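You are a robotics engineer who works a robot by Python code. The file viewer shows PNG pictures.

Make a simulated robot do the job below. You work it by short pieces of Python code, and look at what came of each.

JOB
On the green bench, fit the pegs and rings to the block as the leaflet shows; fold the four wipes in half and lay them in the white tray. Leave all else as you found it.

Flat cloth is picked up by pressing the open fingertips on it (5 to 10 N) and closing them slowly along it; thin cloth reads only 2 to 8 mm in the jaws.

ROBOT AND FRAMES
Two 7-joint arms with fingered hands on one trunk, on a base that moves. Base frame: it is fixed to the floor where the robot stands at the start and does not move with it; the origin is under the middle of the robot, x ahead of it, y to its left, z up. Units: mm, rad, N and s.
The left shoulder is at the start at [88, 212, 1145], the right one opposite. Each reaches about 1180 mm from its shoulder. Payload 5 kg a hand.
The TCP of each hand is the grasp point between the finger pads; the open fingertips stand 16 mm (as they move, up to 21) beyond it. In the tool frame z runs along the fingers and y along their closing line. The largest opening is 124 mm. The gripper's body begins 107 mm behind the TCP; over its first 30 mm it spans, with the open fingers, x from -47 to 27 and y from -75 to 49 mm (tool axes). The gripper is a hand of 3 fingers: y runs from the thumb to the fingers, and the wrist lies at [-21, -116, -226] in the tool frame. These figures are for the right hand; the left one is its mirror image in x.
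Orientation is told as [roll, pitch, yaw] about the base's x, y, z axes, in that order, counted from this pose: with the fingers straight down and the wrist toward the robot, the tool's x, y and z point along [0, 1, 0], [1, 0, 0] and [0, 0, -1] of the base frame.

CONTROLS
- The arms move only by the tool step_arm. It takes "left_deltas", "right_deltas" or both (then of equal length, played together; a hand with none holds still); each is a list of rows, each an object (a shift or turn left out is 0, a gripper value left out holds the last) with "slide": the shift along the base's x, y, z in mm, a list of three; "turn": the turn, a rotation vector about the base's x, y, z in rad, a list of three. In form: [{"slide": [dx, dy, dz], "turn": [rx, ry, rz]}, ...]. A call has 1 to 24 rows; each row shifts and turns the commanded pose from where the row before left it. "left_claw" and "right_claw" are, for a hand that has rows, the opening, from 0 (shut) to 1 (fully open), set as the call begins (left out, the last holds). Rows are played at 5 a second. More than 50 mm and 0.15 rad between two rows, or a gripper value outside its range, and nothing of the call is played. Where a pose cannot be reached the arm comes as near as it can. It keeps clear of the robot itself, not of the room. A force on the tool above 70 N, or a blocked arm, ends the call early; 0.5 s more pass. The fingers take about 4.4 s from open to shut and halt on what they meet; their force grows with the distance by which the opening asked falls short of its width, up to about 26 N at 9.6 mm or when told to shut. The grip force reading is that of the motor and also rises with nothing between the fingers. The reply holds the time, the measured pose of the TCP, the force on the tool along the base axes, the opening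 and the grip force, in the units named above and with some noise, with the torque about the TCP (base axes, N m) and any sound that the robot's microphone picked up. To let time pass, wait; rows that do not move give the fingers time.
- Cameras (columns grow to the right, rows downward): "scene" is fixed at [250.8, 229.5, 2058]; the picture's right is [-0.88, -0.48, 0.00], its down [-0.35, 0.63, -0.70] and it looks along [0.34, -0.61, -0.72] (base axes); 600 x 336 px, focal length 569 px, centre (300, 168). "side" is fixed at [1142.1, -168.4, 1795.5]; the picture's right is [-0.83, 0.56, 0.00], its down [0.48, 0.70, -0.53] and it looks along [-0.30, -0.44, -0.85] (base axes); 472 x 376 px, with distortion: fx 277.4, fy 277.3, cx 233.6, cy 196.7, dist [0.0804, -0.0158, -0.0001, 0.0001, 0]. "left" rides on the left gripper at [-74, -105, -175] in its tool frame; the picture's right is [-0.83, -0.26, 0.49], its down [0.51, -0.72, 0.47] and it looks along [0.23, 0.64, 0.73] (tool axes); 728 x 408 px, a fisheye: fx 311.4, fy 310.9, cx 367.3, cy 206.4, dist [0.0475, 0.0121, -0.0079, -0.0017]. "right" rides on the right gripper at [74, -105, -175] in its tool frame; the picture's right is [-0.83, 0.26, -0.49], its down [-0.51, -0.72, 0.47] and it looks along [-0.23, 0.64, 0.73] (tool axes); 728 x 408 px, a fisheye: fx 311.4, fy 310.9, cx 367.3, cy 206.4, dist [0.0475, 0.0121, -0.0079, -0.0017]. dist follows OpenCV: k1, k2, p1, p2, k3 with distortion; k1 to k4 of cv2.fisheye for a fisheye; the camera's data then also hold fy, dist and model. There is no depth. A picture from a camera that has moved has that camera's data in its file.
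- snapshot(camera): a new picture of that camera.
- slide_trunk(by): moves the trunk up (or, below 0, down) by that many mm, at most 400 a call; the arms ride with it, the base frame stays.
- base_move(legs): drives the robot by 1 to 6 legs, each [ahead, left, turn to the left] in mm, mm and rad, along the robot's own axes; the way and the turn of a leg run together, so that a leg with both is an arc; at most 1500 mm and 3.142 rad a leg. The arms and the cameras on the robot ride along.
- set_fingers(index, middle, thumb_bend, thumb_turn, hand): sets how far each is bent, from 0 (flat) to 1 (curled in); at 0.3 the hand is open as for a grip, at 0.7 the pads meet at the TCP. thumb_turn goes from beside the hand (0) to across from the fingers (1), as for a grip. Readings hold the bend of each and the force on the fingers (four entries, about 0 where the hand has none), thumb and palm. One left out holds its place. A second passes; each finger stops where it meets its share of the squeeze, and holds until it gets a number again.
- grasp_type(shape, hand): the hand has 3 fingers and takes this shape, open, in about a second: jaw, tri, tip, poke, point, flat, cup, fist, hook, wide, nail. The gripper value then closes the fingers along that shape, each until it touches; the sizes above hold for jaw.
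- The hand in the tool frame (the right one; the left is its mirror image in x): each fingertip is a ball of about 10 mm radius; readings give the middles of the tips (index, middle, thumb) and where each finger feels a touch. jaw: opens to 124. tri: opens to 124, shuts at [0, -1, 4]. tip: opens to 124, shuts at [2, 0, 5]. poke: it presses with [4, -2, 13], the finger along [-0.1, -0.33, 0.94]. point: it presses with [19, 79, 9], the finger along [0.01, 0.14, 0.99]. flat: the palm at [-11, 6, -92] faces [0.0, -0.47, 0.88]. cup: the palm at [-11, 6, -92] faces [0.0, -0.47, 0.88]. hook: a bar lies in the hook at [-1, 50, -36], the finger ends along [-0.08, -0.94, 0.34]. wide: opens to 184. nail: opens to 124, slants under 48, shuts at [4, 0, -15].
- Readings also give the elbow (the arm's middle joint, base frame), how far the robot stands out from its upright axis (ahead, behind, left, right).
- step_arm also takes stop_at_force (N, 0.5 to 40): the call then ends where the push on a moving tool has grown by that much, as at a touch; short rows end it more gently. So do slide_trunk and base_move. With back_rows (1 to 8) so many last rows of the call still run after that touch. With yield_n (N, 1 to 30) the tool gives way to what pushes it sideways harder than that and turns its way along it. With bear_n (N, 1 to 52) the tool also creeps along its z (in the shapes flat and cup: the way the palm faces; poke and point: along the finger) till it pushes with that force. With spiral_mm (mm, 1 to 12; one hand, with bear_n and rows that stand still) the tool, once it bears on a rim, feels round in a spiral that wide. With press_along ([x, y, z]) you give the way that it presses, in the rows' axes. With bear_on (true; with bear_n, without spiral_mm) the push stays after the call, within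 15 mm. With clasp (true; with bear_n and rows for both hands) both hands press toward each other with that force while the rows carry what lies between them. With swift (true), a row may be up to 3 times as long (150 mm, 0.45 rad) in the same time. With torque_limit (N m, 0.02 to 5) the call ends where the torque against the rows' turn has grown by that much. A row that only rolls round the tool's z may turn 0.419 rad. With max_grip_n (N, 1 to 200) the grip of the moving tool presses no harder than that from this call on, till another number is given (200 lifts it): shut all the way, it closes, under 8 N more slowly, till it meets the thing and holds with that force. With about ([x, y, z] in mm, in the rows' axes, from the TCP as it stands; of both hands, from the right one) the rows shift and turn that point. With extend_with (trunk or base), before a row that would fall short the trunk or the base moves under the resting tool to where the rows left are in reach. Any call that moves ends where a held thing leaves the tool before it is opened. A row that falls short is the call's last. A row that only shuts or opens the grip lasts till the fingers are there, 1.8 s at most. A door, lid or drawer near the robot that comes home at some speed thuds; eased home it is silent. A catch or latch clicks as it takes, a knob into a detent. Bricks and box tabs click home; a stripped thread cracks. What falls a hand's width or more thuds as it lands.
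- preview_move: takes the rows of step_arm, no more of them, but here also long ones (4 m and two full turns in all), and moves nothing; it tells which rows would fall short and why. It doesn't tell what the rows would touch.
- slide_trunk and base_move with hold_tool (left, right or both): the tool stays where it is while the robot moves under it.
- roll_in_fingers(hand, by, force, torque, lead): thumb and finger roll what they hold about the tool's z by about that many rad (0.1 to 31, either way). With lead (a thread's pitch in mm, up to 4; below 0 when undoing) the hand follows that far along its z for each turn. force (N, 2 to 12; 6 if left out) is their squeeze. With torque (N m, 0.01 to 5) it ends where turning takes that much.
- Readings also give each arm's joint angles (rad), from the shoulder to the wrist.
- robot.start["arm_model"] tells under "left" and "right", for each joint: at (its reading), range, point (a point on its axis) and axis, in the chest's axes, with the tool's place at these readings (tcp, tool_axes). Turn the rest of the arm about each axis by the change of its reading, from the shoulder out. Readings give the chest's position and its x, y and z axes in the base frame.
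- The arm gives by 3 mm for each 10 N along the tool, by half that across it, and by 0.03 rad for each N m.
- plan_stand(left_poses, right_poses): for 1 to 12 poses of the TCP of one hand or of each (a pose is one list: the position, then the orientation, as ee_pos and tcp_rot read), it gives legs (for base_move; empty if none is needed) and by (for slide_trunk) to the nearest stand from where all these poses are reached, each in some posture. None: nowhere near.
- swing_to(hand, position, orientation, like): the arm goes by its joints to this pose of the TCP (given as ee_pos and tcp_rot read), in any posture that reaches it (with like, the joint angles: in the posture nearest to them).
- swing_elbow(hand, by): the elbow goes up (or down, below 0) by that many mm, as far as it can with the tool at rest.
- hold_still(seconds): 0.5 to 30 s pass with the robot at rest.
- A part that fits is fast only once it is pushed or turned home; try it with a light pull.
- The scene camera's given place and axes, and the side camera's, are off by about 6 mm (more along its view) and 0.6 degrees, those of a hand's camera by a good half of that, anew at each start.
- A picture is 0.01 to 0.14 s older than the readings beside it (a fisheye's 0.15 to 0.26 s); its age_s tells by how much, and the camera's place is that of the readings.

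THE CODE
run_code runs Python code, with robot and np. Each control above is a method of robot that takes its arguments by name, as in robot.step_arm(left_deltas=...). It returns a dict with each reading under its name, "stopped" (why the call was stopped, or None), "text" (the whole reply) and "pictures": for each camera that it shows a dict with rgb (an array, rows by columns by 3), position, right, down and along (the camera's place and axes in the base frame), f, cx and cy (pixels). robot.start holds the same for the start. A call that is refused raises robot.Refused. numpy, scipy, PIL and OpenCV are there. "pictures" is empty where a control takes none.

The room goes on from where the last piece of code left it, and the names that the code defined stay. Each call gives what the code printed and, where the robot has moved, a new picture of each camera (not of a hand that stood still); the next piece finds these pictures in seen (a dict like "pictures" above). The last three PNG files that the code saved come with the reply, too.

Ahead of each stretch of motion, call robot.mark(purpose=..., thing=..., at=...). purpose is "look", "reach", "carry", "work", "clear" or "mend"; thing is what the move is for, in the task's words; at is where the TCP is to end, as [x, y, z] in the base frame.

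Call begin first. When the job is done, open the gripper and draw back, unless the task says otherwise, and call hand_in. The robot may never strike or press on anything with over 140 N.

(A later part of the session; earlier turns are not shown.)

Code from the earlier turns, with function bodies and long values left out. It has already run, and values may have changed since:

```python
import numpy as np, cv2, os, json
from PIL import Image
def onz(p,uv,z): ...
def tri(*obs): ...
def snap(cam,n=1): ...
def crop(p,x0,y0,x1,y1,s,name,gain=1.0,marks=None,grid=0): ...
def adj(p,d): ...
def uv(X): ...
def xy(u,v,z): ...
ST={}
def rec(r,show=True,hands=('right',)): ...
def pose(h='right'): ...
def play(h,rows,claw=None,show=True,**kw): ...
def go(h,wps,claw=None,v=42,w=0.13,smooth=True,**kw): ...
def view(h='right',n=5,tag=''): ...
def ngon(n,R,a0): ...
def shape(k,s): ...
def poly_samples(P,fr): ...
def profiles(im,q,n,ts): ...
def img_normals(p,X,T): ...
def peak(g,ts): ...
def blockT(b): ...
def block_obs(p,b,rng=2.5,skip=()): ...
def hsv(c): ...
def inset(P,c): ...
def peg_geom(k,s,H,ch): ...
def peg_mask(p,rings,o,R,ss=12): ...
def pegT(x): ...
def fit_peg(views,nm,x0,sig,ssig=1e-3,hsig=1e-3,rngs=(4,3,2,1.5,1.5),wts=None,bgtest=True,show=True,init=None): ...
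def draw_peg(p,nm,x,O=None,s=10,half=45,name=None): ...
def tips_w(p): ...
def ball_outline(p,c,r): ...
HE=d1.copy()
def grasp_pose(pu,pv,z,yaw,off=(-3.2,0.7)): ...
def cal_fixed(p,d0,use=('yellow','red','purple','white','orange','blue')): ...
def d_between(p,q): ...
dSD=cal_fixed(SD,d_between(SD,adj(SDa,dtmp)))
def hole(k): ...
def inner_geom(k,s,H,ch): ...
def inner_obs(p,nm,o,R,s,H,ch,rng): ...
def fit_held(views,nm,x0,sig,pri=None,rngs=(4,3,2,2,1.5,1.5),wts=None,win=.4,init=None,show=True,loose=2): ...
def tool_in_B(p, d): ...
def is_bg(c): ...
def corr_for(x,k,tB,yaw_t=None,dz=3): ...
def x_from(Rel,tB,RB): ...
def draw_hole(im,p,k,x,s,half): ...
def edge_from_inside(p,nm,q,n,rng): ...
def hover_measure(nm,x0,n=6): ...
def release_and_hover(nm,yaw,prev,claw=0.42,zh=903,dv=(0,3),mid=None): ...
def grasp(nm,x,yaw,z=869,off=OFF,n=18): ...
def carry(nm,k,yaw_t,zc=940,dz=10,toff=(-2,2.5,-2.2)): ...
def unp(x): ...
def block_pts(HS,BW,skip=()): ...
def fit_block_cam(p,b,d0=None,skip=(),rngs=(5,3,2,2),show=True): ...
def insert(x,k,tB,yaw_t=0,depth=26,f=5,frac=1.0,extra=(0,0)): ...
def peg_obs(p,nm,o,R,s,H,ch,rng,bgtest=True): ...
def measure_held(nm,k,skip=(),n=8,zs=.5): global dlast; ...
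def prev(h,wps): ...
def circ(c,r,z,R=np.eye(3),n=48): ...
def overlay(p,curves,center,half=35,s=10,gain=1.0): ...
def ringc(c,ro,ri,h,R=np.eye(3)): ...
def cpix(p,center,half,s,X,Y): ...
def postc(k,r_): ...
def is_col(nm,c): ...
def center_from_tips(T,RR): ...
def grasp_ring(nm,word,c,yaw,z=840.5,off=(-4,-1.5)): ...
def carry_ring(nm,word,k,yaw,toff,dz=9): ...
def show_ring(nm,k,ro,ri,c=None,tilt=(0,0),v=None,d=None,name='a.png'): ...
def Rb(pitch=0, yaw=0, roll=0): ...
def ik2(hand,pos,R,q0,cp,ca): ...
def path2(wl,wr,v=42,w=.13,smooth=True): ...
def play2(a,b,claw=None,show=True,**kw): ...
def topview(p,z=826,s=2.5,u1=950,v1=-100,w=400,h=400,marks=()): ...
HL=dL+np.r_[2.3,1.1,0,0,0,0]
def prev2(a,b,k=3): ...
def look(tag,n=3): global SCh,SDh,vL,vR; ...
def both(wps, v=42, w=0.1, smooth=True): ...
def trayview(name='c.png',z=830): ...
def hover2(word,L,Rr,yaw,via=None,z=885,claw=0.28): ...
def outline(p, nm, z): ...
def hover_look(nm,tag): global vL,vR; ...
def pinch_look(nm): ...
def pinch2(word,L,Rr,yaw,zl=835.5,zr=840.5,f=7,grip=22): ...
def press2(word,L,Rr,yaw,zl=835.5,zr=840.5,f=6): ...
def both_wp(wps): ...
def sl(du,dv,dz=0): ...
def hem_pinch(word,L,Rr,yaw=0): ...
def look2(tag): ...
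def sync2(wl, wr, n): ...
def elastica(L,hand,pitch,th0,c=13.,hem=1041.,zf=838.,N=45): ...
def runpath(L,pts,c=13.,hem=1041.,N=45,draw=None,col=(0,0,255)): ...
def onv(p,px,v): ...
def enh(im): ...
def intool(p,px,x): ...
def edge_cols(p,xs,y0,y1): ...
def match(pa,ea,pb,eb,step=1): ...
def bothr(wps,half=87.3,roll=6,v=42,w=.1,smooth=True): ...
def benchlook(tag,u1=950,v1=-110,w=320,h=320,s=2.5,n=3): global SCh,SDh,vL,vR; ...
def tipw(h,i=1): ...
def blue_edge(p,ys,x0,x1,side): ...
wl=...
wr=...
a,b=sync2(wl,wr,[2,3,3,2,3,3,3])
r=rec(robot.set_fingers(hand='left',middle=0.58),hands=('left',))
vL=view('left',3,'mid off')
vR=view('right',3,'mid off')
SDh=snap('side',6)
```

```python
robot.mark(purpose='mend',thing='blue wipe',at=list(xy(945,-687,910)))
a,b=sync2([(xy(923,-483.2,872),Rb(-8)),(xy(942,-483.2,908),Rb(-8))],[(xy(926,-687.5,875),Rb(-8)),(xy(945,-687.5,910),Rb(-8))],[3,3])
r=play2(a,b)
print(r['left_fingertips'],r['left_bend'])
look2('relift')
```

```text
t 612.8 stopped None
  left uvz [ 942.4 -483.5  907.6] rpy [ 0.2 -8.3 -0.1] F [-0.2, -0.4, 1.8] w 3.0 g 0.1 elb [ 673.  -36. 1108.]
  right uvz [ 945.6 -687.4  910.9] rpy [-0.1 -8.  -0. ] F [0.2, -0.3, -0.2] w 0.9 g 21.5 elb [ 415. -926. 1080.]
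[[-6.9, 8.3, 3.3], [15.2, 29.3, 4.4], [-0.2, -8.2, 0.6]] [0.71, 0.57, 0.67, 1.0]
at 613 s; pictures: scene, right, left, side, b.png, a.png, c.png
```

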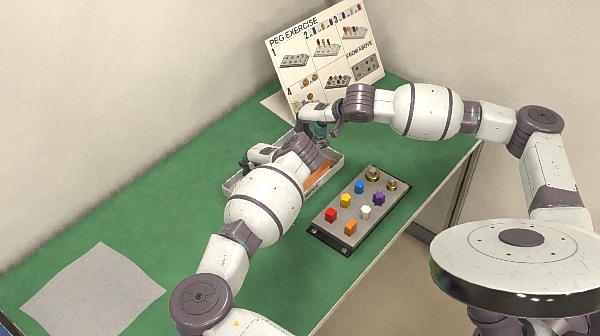

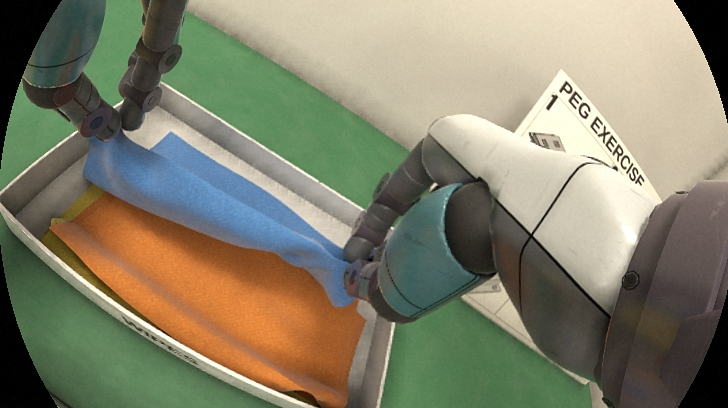

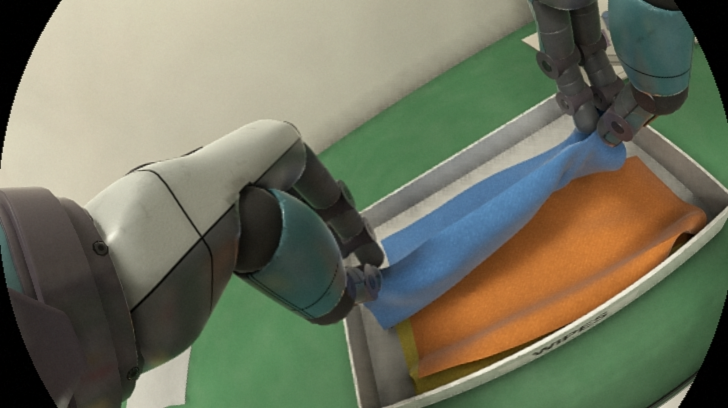

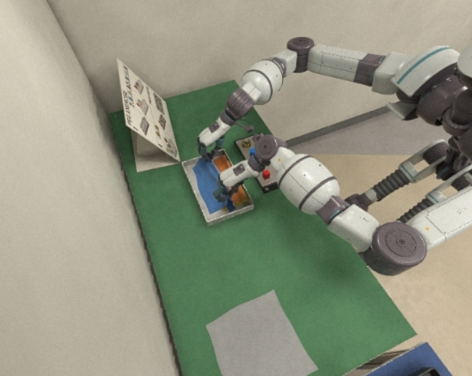

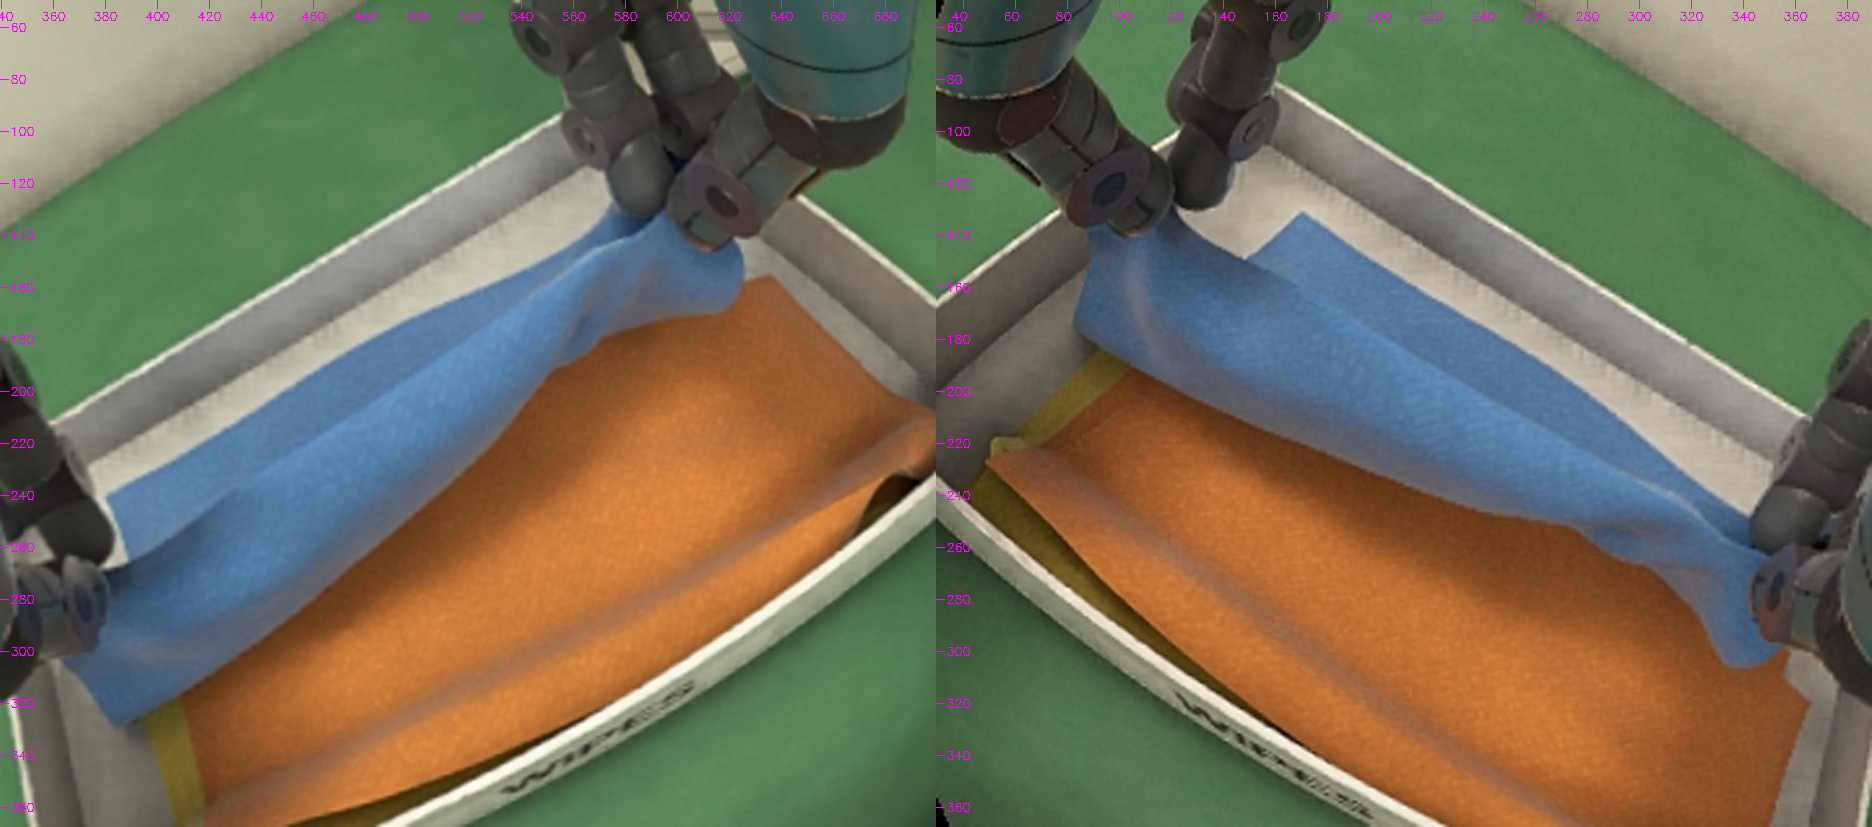

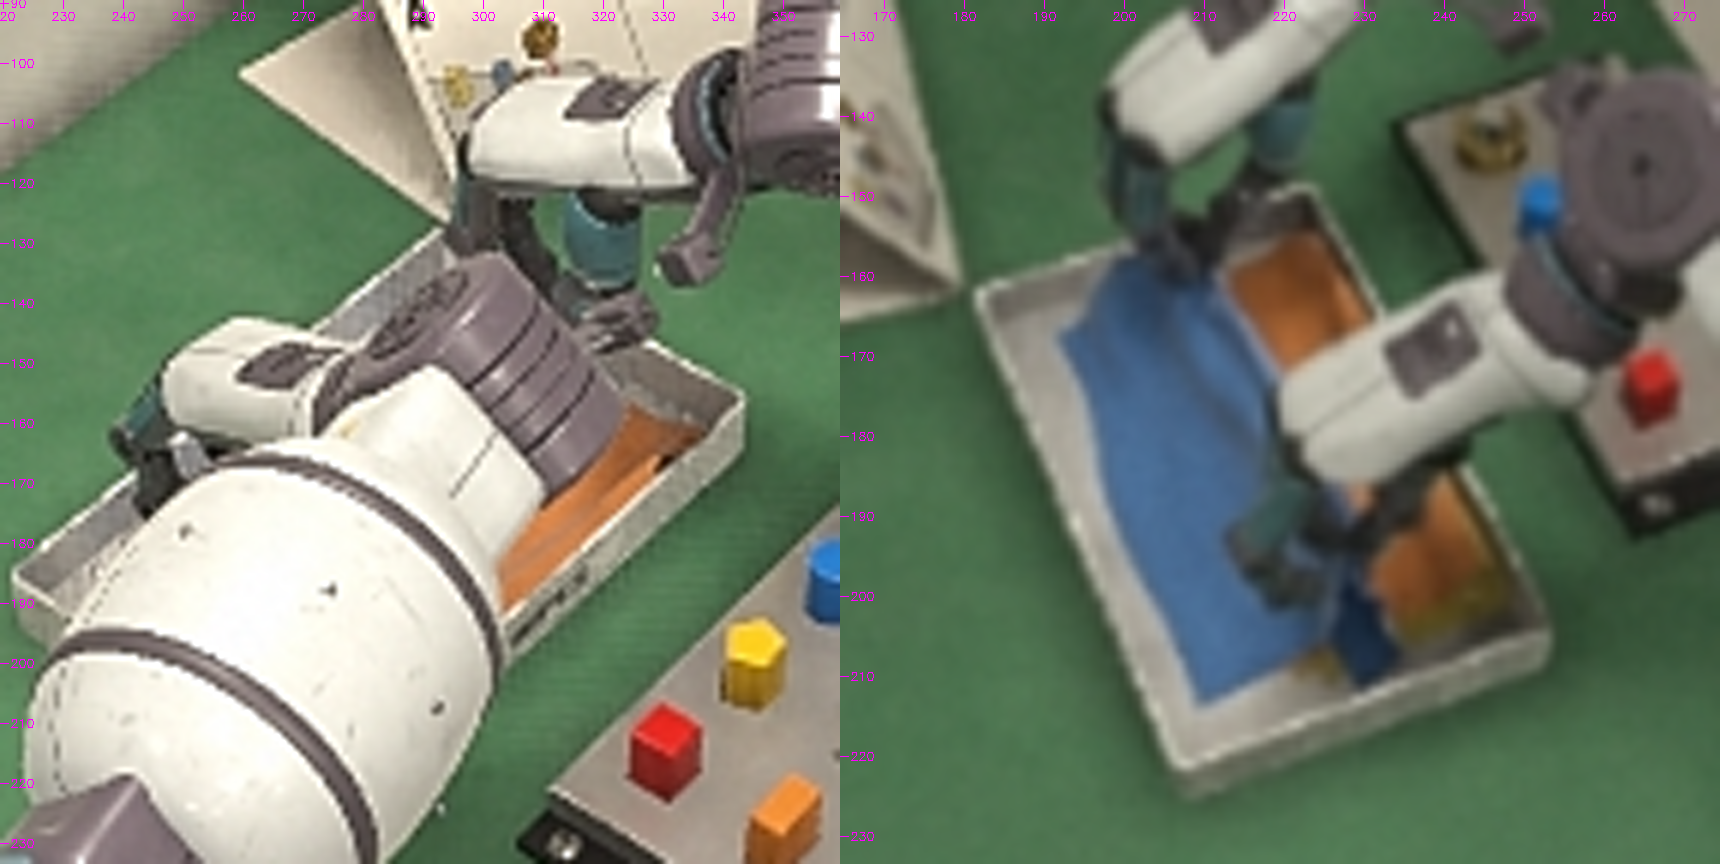

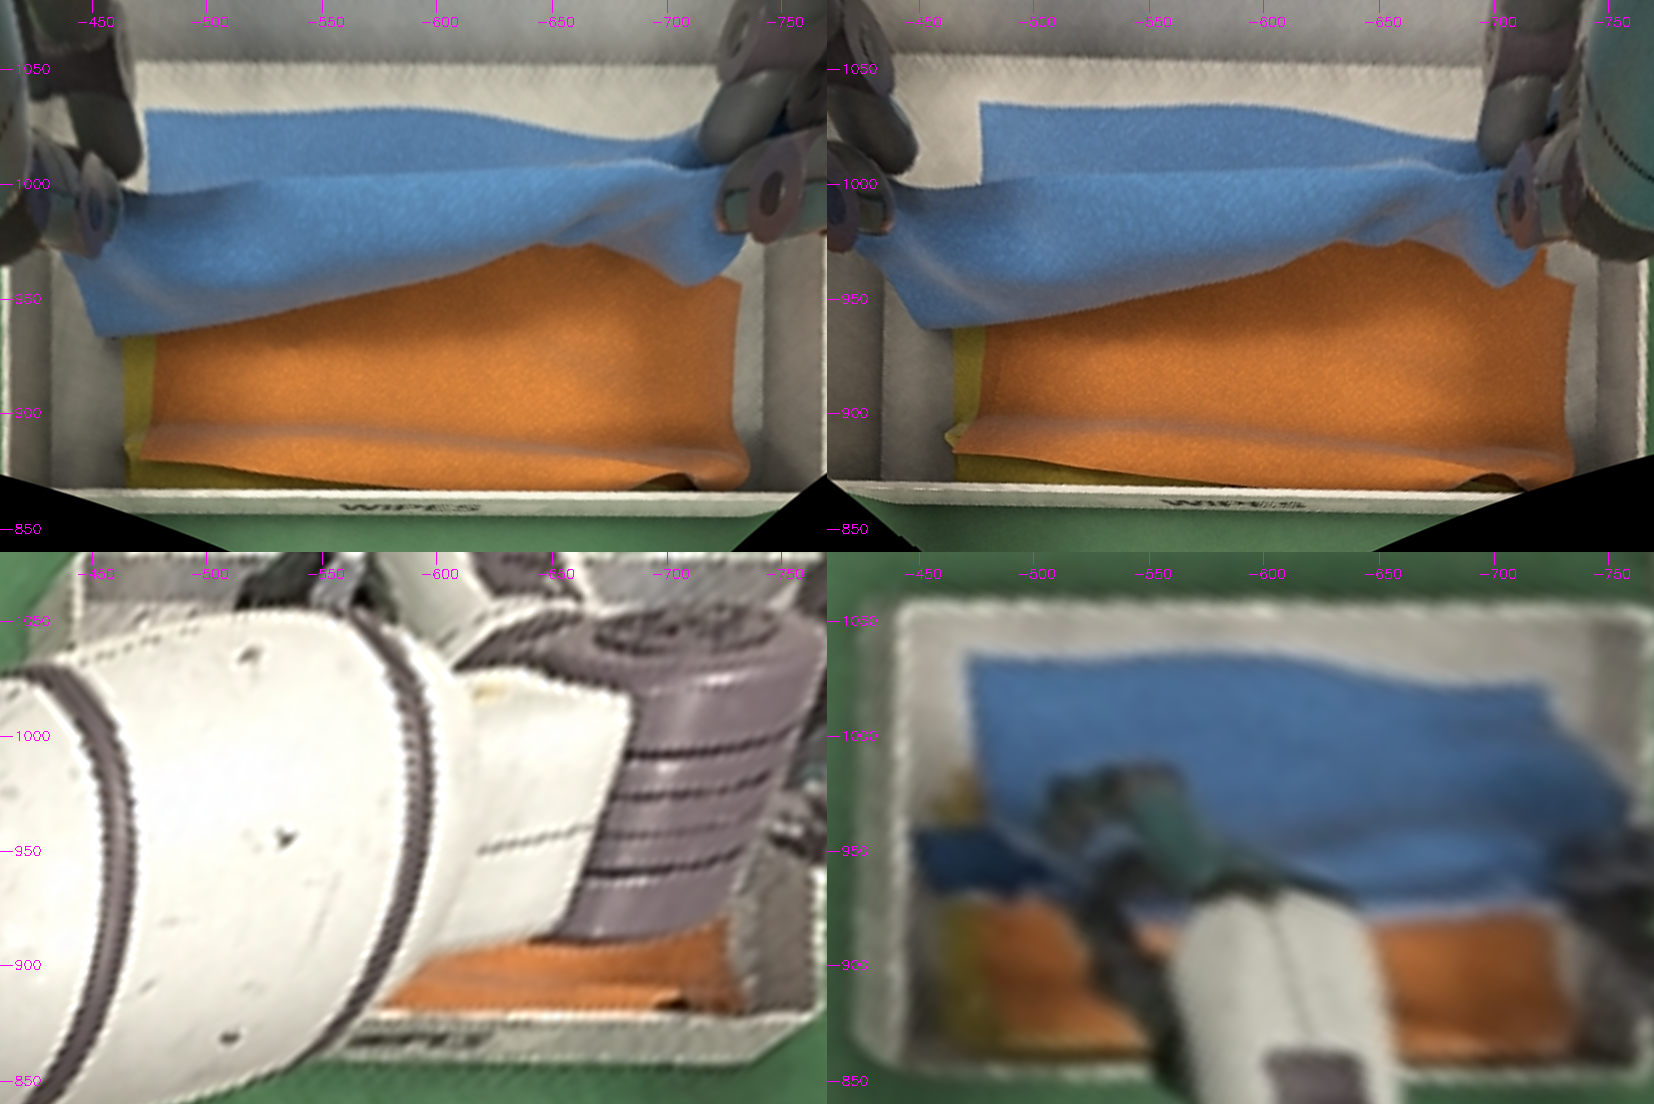

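```python
HOFF=np.array([-1.6,102.0,-1.7])
robot.mark(purpose='mend',thing='blue wipe',at=list(xy(1135,-687,975)))
a,b=both([(965,-585.5,950,-8,14),(1010,-585.5,1000,-6,18),(1090,-585.5,1008,-6,20),(1132,-585.5,995,-6,14),(1135,-585.5,975,-6,10)])
prev2(a,b); r=play2(a,b)
print(r['left_fingertips'],r['right_fingertips'])
vL=view('left',3,'hang'); vR=view('right',3,'hang'); SCh=snap('scene',4); SDh=snap('side',6)
crop(SDh,130,135,220,225,11,'a.png',grid=10,gain=1.4)
Image.fromarray(np.hstack([crop(vL,320,100,660,400,2.6,None,grid=20),crop(vR,50,100,390,400,2.6,None,grid=20)])).save('b.png')
```

```text
19 every row is in reach
left fingertips at the last pose, as now bent (base frame): [[1027.0, -699.0, 970.0], [1052.0, -682.0, 971.0], [1012.0, -689.0, 972.0]]
right fingertips at the last pose, as now bent (base frame): [[997.0, -886.0, 973.0], [977.0, -905.0, 975.0], [977.0, -889.0, 974.0]]
t 617.0 stopped None
  left uvz [1133.2 -483.8  972.7] rpy [-0.2 -6.1 -0. ] F [-0.3, -0.2, 1.7] w 3.0 g 0.0 elb [ 670. -161. 1159.]
  right uvz [1135.9 -687.9  976. ] rpy [ 0.2 -6.1 -0.2] F [-0.1, 0.3, -0.2] w 0.9 g 21.7 elb [ 571. -801. 1104.]
[[-6.9, 8.3, 3.3], [15.2, 29.3, 4.4], [-0.2, -8.2, 0.6]] [[8.2, 11.9, 4.7], [-13.0, -4.7, 0.4], [0.5, -6.1, 1.7]]
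at 618 s; pictures: scene, right, left, side, a.png, b.png
```

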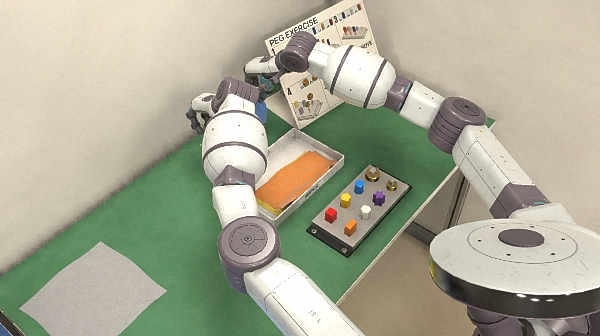

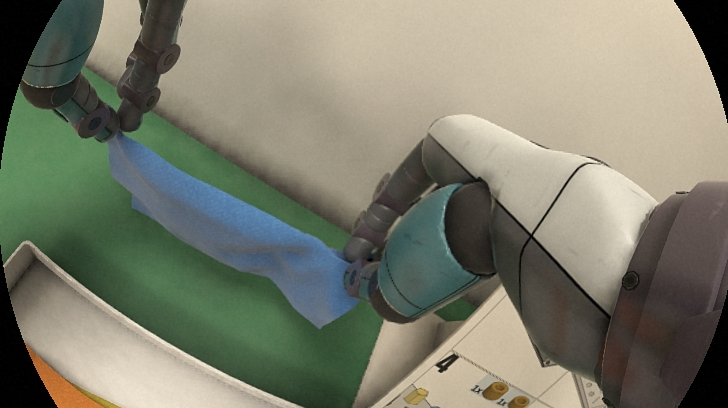

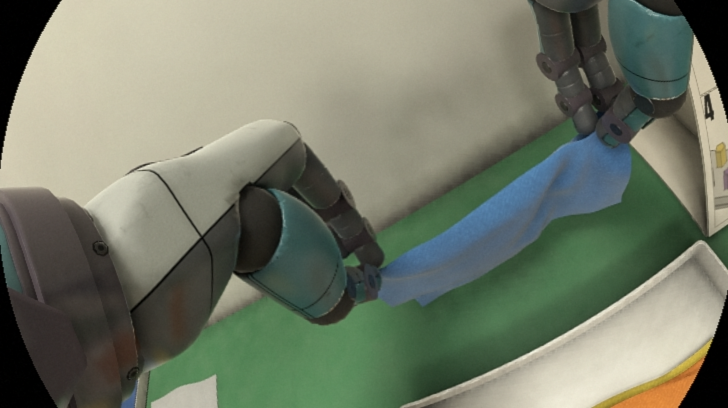

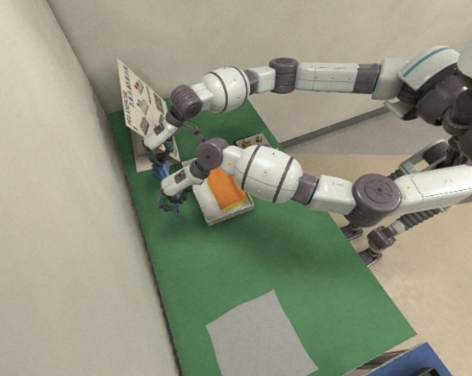

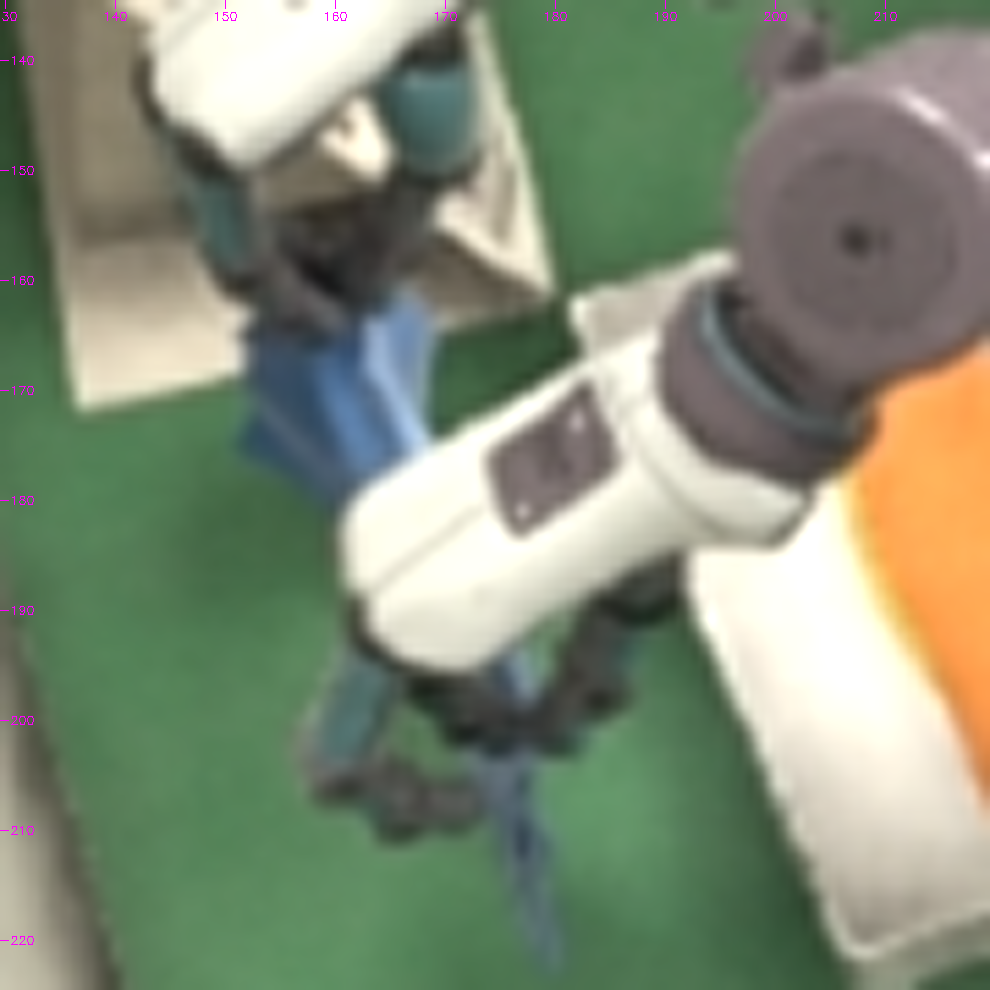

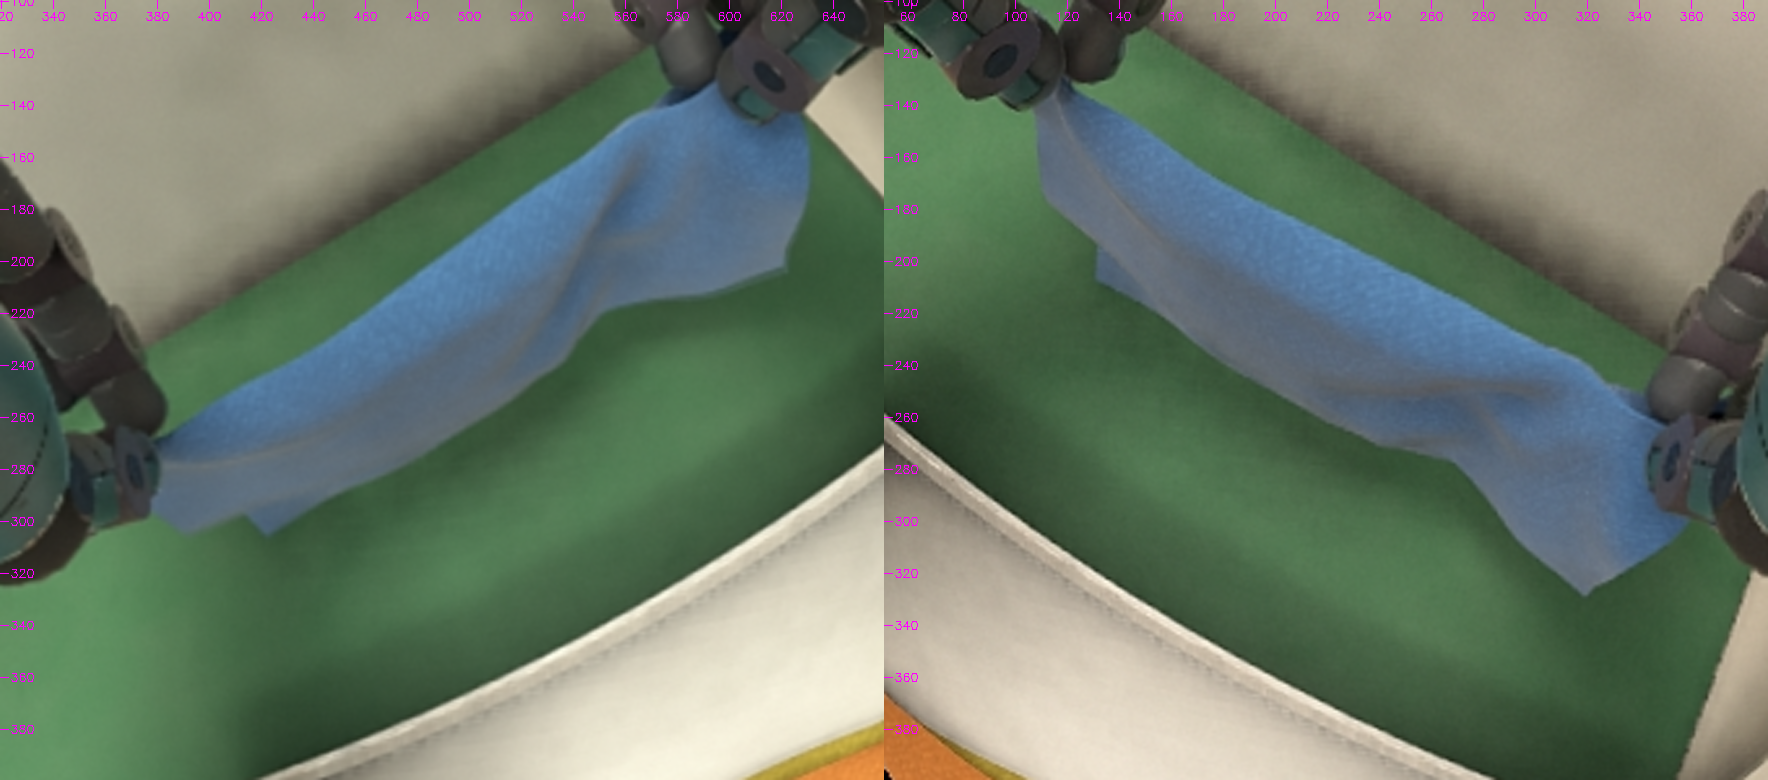

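```python
pL=adj(vL,HL); pR=adj(vR,HE); pL['position']=pL['position']+xy(3,-1,3.5); pD=adj(SDh,dSD)
for nm,a_,b_ in (('near-left',(392,305),(112,177)),('far-left',(423,306),(131,208)),('near-right',(622,204),(319,329)),('notch',(550,221),(268,277))):
    X,e=tri((pL,[a_]),(pR,[b_])); print(nm,uv(X).round(1),e)
    if 'left' in nm: X,e=tri((pL,[a_]),(pR,[b_]),(pD,[(179.5,223)])); print('    +side',uv(X).round(1),e)
for z in(900,880,860,840): print(z,uv(onz(pD,[(179.5,223),(151.5,175.5)],z)).round(1).tolist())
```

```text
near-left [1154.6 -459.3  872.8] [1.0, 1.0]
    +side [1155.6 -458.3  870.8] [1.1, 1.0, 0.1]
far-left [1157.1 -479.1  834.2] [1.1, 1.1]
    +side [1156.5 -479.   834.4] [1.4, 0.7, 0.9]
near-right [1130.8 -705.2  860.6] [0.7, 0.7]
notch [1166.1 -641.1  843.5] [1.8, 1.8]
900 [[1155.4, -442.0, 900.0], [1191.8, -692.2, 900.0]]
880 [[1155.5, -453.1, 880.0], [1192.8, -708.9, 880.0]]
860 [[1155.6, -464.3, 860.0], [1193.7, -725.6, 860.0]]
840 [[1155.7, -475.4, 840.0], [1194.6, -742.3, 840.0]]
at 618 s; pictures: none, as the robot has not moved
```

```python
robot.mark(purpose='mend',thing='blue wipe',at=list(pose('right')[0]))
r=rec(robot.set_fingers(hand='right',middle=0.6),hands=('right',))
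print(r['right_fingertips'],r['right_bend'])
vL=view('left',3,'hang'); vR=view('right',3,'hang'); SDh=snap('side',6)
crop(SDh,130,135,220,225,11,'a.png',grid=10,gain=1.4)
Image.fromarray(np.hstack([crop(vL,320,100,660,400,2.6,None,grid=20),crop(vR,50,100,390,400,2.6,None,grid=20)])).save('b.png')
```

```text
t 619.3 stopped None
  right uvz [1135.9 -687.9  976.1] rpy [ 0.2 -6.1 -0.2] F [0.1, 0.3, 0.3] w 0.0 g 0.1 elb [ 571. -801. 1104.]
[[8.3, 9.3, 2.8], [-16.4, 19.2, 4.4], [-1.2, 1.3, -1.5]] [0.71, 0.64, 0.73, 1.0]
at 621 s; pictures: scene, side, a.png, b.png
```

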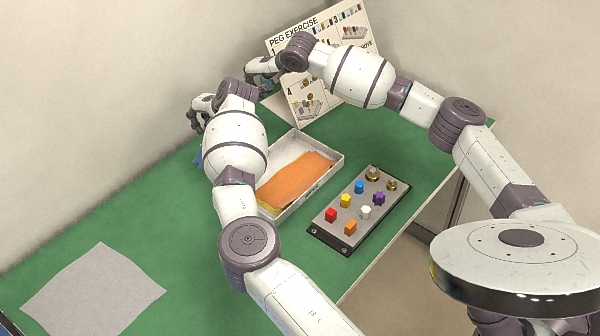

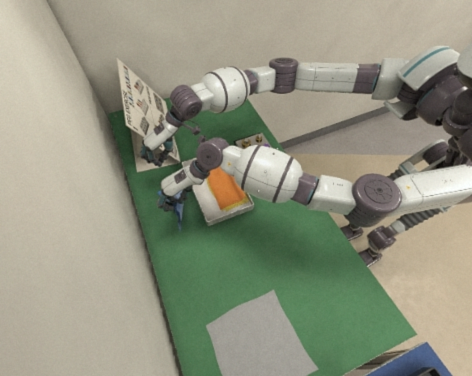

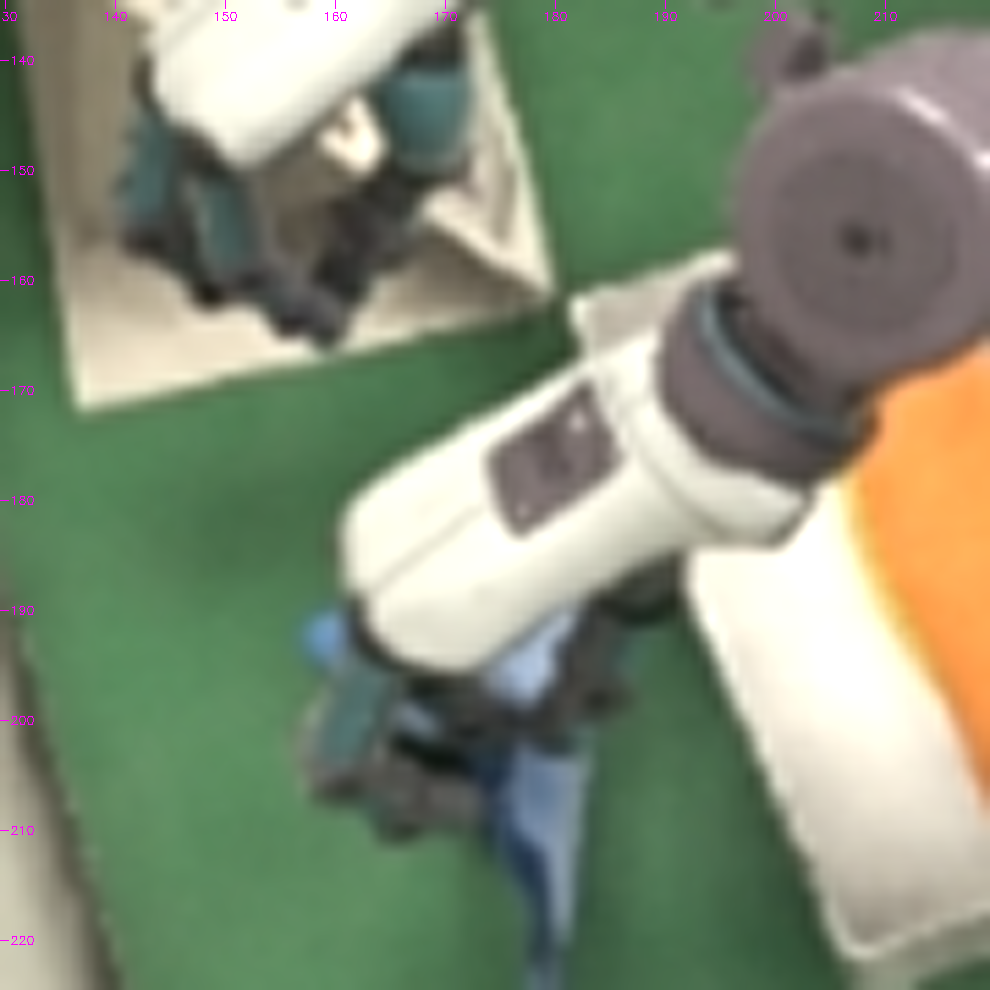

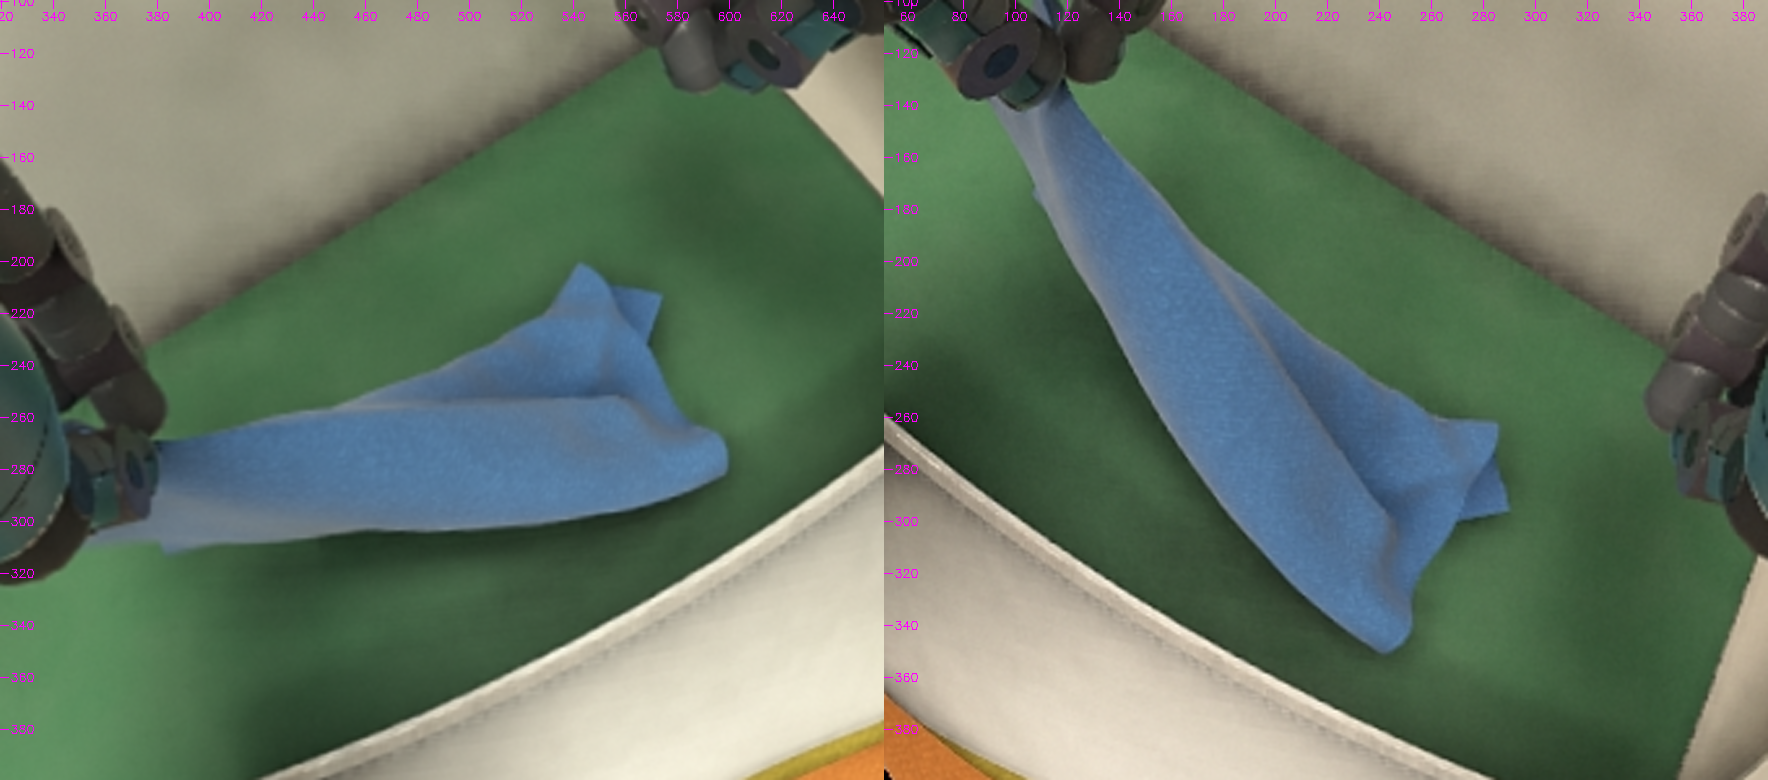

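```python
vL=view('left',6,'dropped'); vR=view('right',6,'dropped')
pL=adj(vL,HL); pR=adj(vR,HE); pL['position']=pL['position']+xy(3,-1,3.5); pD=adj(SDh,dSD)
for nm,a_,b_ in (('top corner',(543,200.5),(286,262)),('bottom corner',(574,213),(290,296.5)),('loop end',(598,279),(245,349)),('ridge end',(558,252),(245,301)),('valley',(582,262),(252,320))):
    X,e=tri((pL,[a_]),(pR,[b_])); print(nm,uv(X).round(1),e)
Image.fromarray(np.hstack([crop(vL,480,180,620,320,6.5,None,grid=10,gain=1.4),crop(vR,170,230,310,370,6.5,None,grid=10,gain=1.4)])).save('a.png')
k=dict(u1=1250,v1=-420,w=320,h=220,s=2.8)
Image.fromarray(np.hstack([topview(pL,z=826,**k),topview(pR,z=826,**k)])).save('b.png')
```

```text
top corner [1199.3 -652.9  831.8] [1.6, 1.6]
bottom corner [1166.2 -672.8  827.8] [2.4, 2.4]
loop end [1094.1 -652.3  819.4] [1.5, 1.5]
ridge end [1136.2 -631.4  831.9] [2.3, 2.3]
valley [1118.3 -646.2  829.2] [1.6, 1.6]
at 621 s; pictures: a.png, b.png
```

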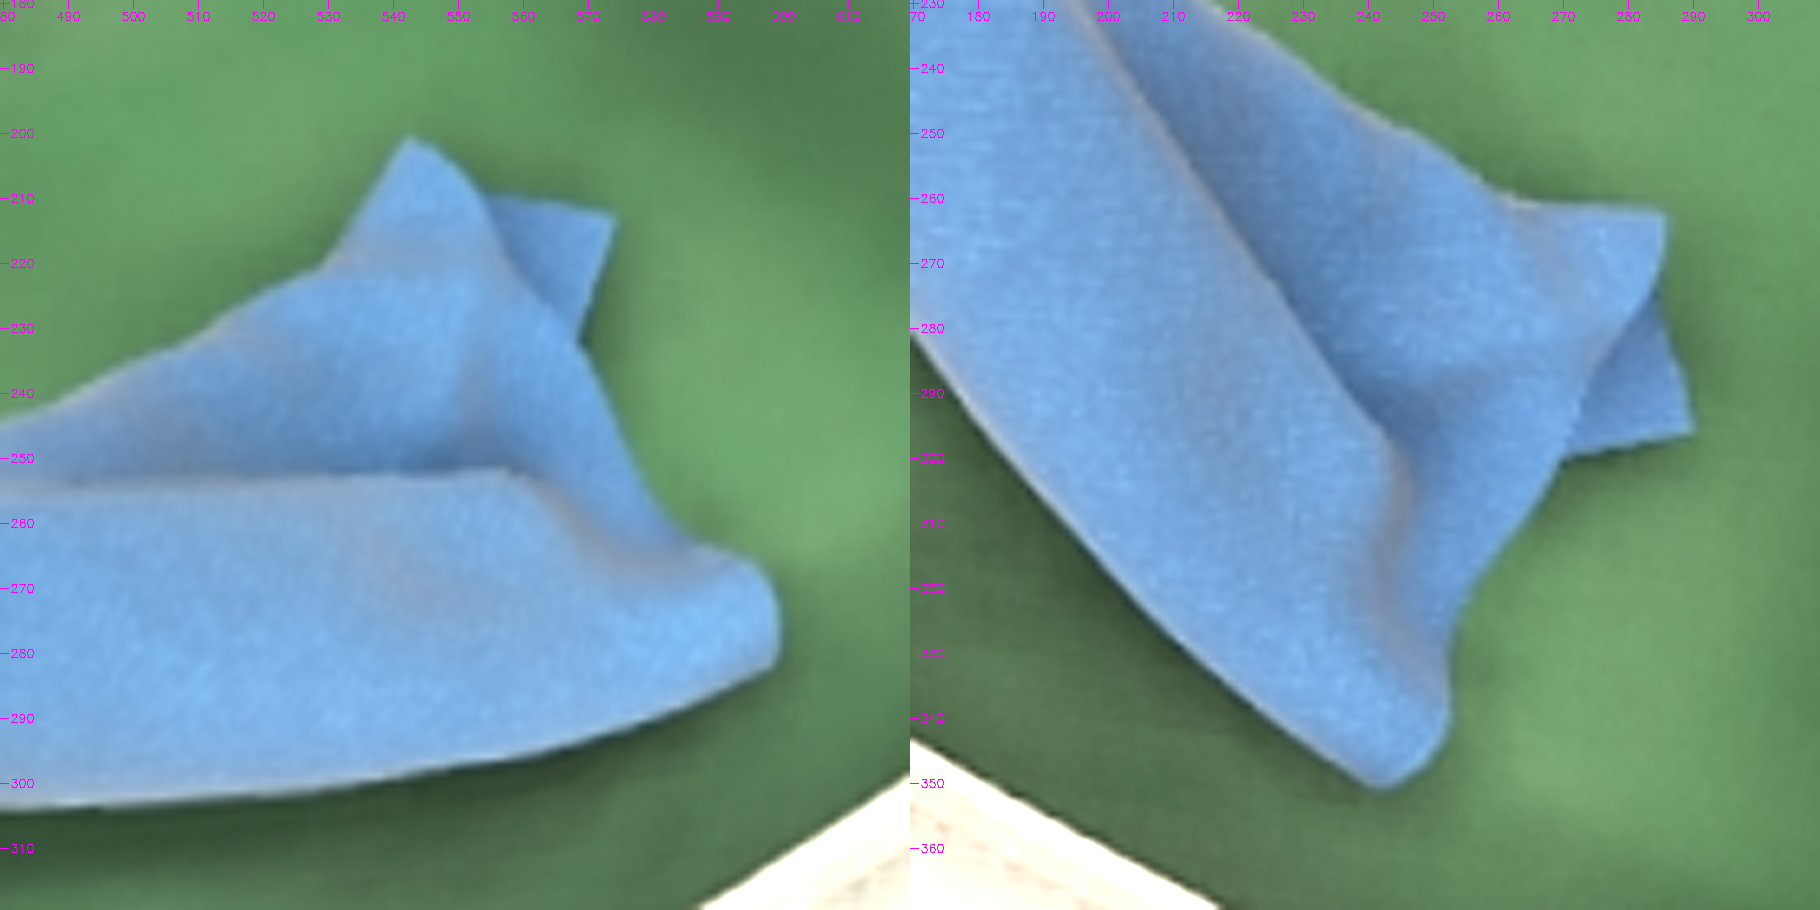

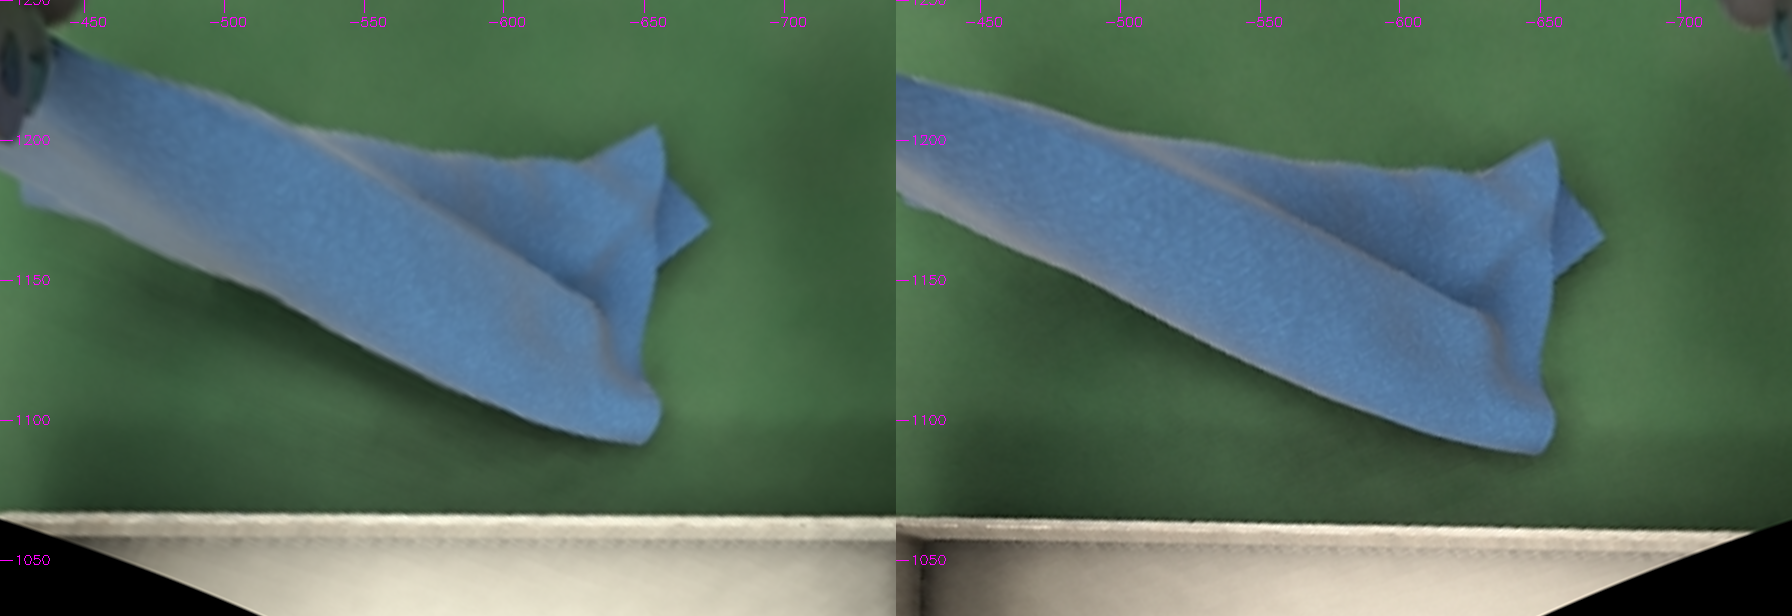

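```python
robot.mark(purpose='mend',thing='blue wipe',at=list(xy(1112,-395,925)))
a,b=sync2([(xy(1146,-455,972),Rb(-4)),(xy(1150,-380,970),Rb(-2)),(xy(1146,-230,968),Rb(0)),(xy(1144,-200,968),Rb(0))],
          [(xy(1136,-664,974),Rb(-4)),(xy(1130,-588,965),Rb(-2)),(xy(1116,-430,935),Rb(0)),(xy(1112,-395,925),Rb(0))],[2,3,6,2])
prev2(a,b)
r=rec(robot.step_arm(left_deltas=a,right_deltas=b,right_claw=0.22),hands=('left','right'))
print(r['left_fingertips'],r['right_fingertips'])
benchlook('dragged',u1=1260,v1=-130,w=320,h=260,s=2.7,n=4)
Image.fromarray(np.hstack([crop(vL,330,130,690,400,2.6,None,grid=20,gain=1.2),crop(vR,50,100,410,370,2.6,None,grid=20,gain=1.2)])).save('b.png')
```

```text
15 every row is in reach
left fingertips at the last pose, as now bent (base frame): [[1091.0, -423.0, 964.0], [1116.0, -405.0, 963.0], [1077.0, -413.0, 967.0]]
right fingertips at the last pose, as now bent (base frame): [[1027.0, -594.0, 921.0], [1038.0, -620.0, 920.0], [1017.0, -602.0, 926.0]]
t 624.2 stopped None
  left uvz [1144.  -199.4  968.5] rpy [ 0.   0.2 -0.1] F [-0.7, -0.3, 1.3] w 2.7 g 0.1 elb [ 656.   58. 1149.]
  right uvz [1111.5 -395.   925.2] rpy [ 0.   0.4 -0. ] F [0.1, 0.1, 0.2] w 24.6 g 0.0 elb [ 642. -673. 1091.]
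[[-6.9, 8.3, 3.3], [15.2, 29.3, 4.4], [-0.2, -8.2, 0.6]] [[8.3, 23.7, 4.9], [-15.0, 23.5, 4.7], [0.6, -23.9, 4.2]]
at 624 s; pictures: scene, right, left, side, a.png, b.png
```

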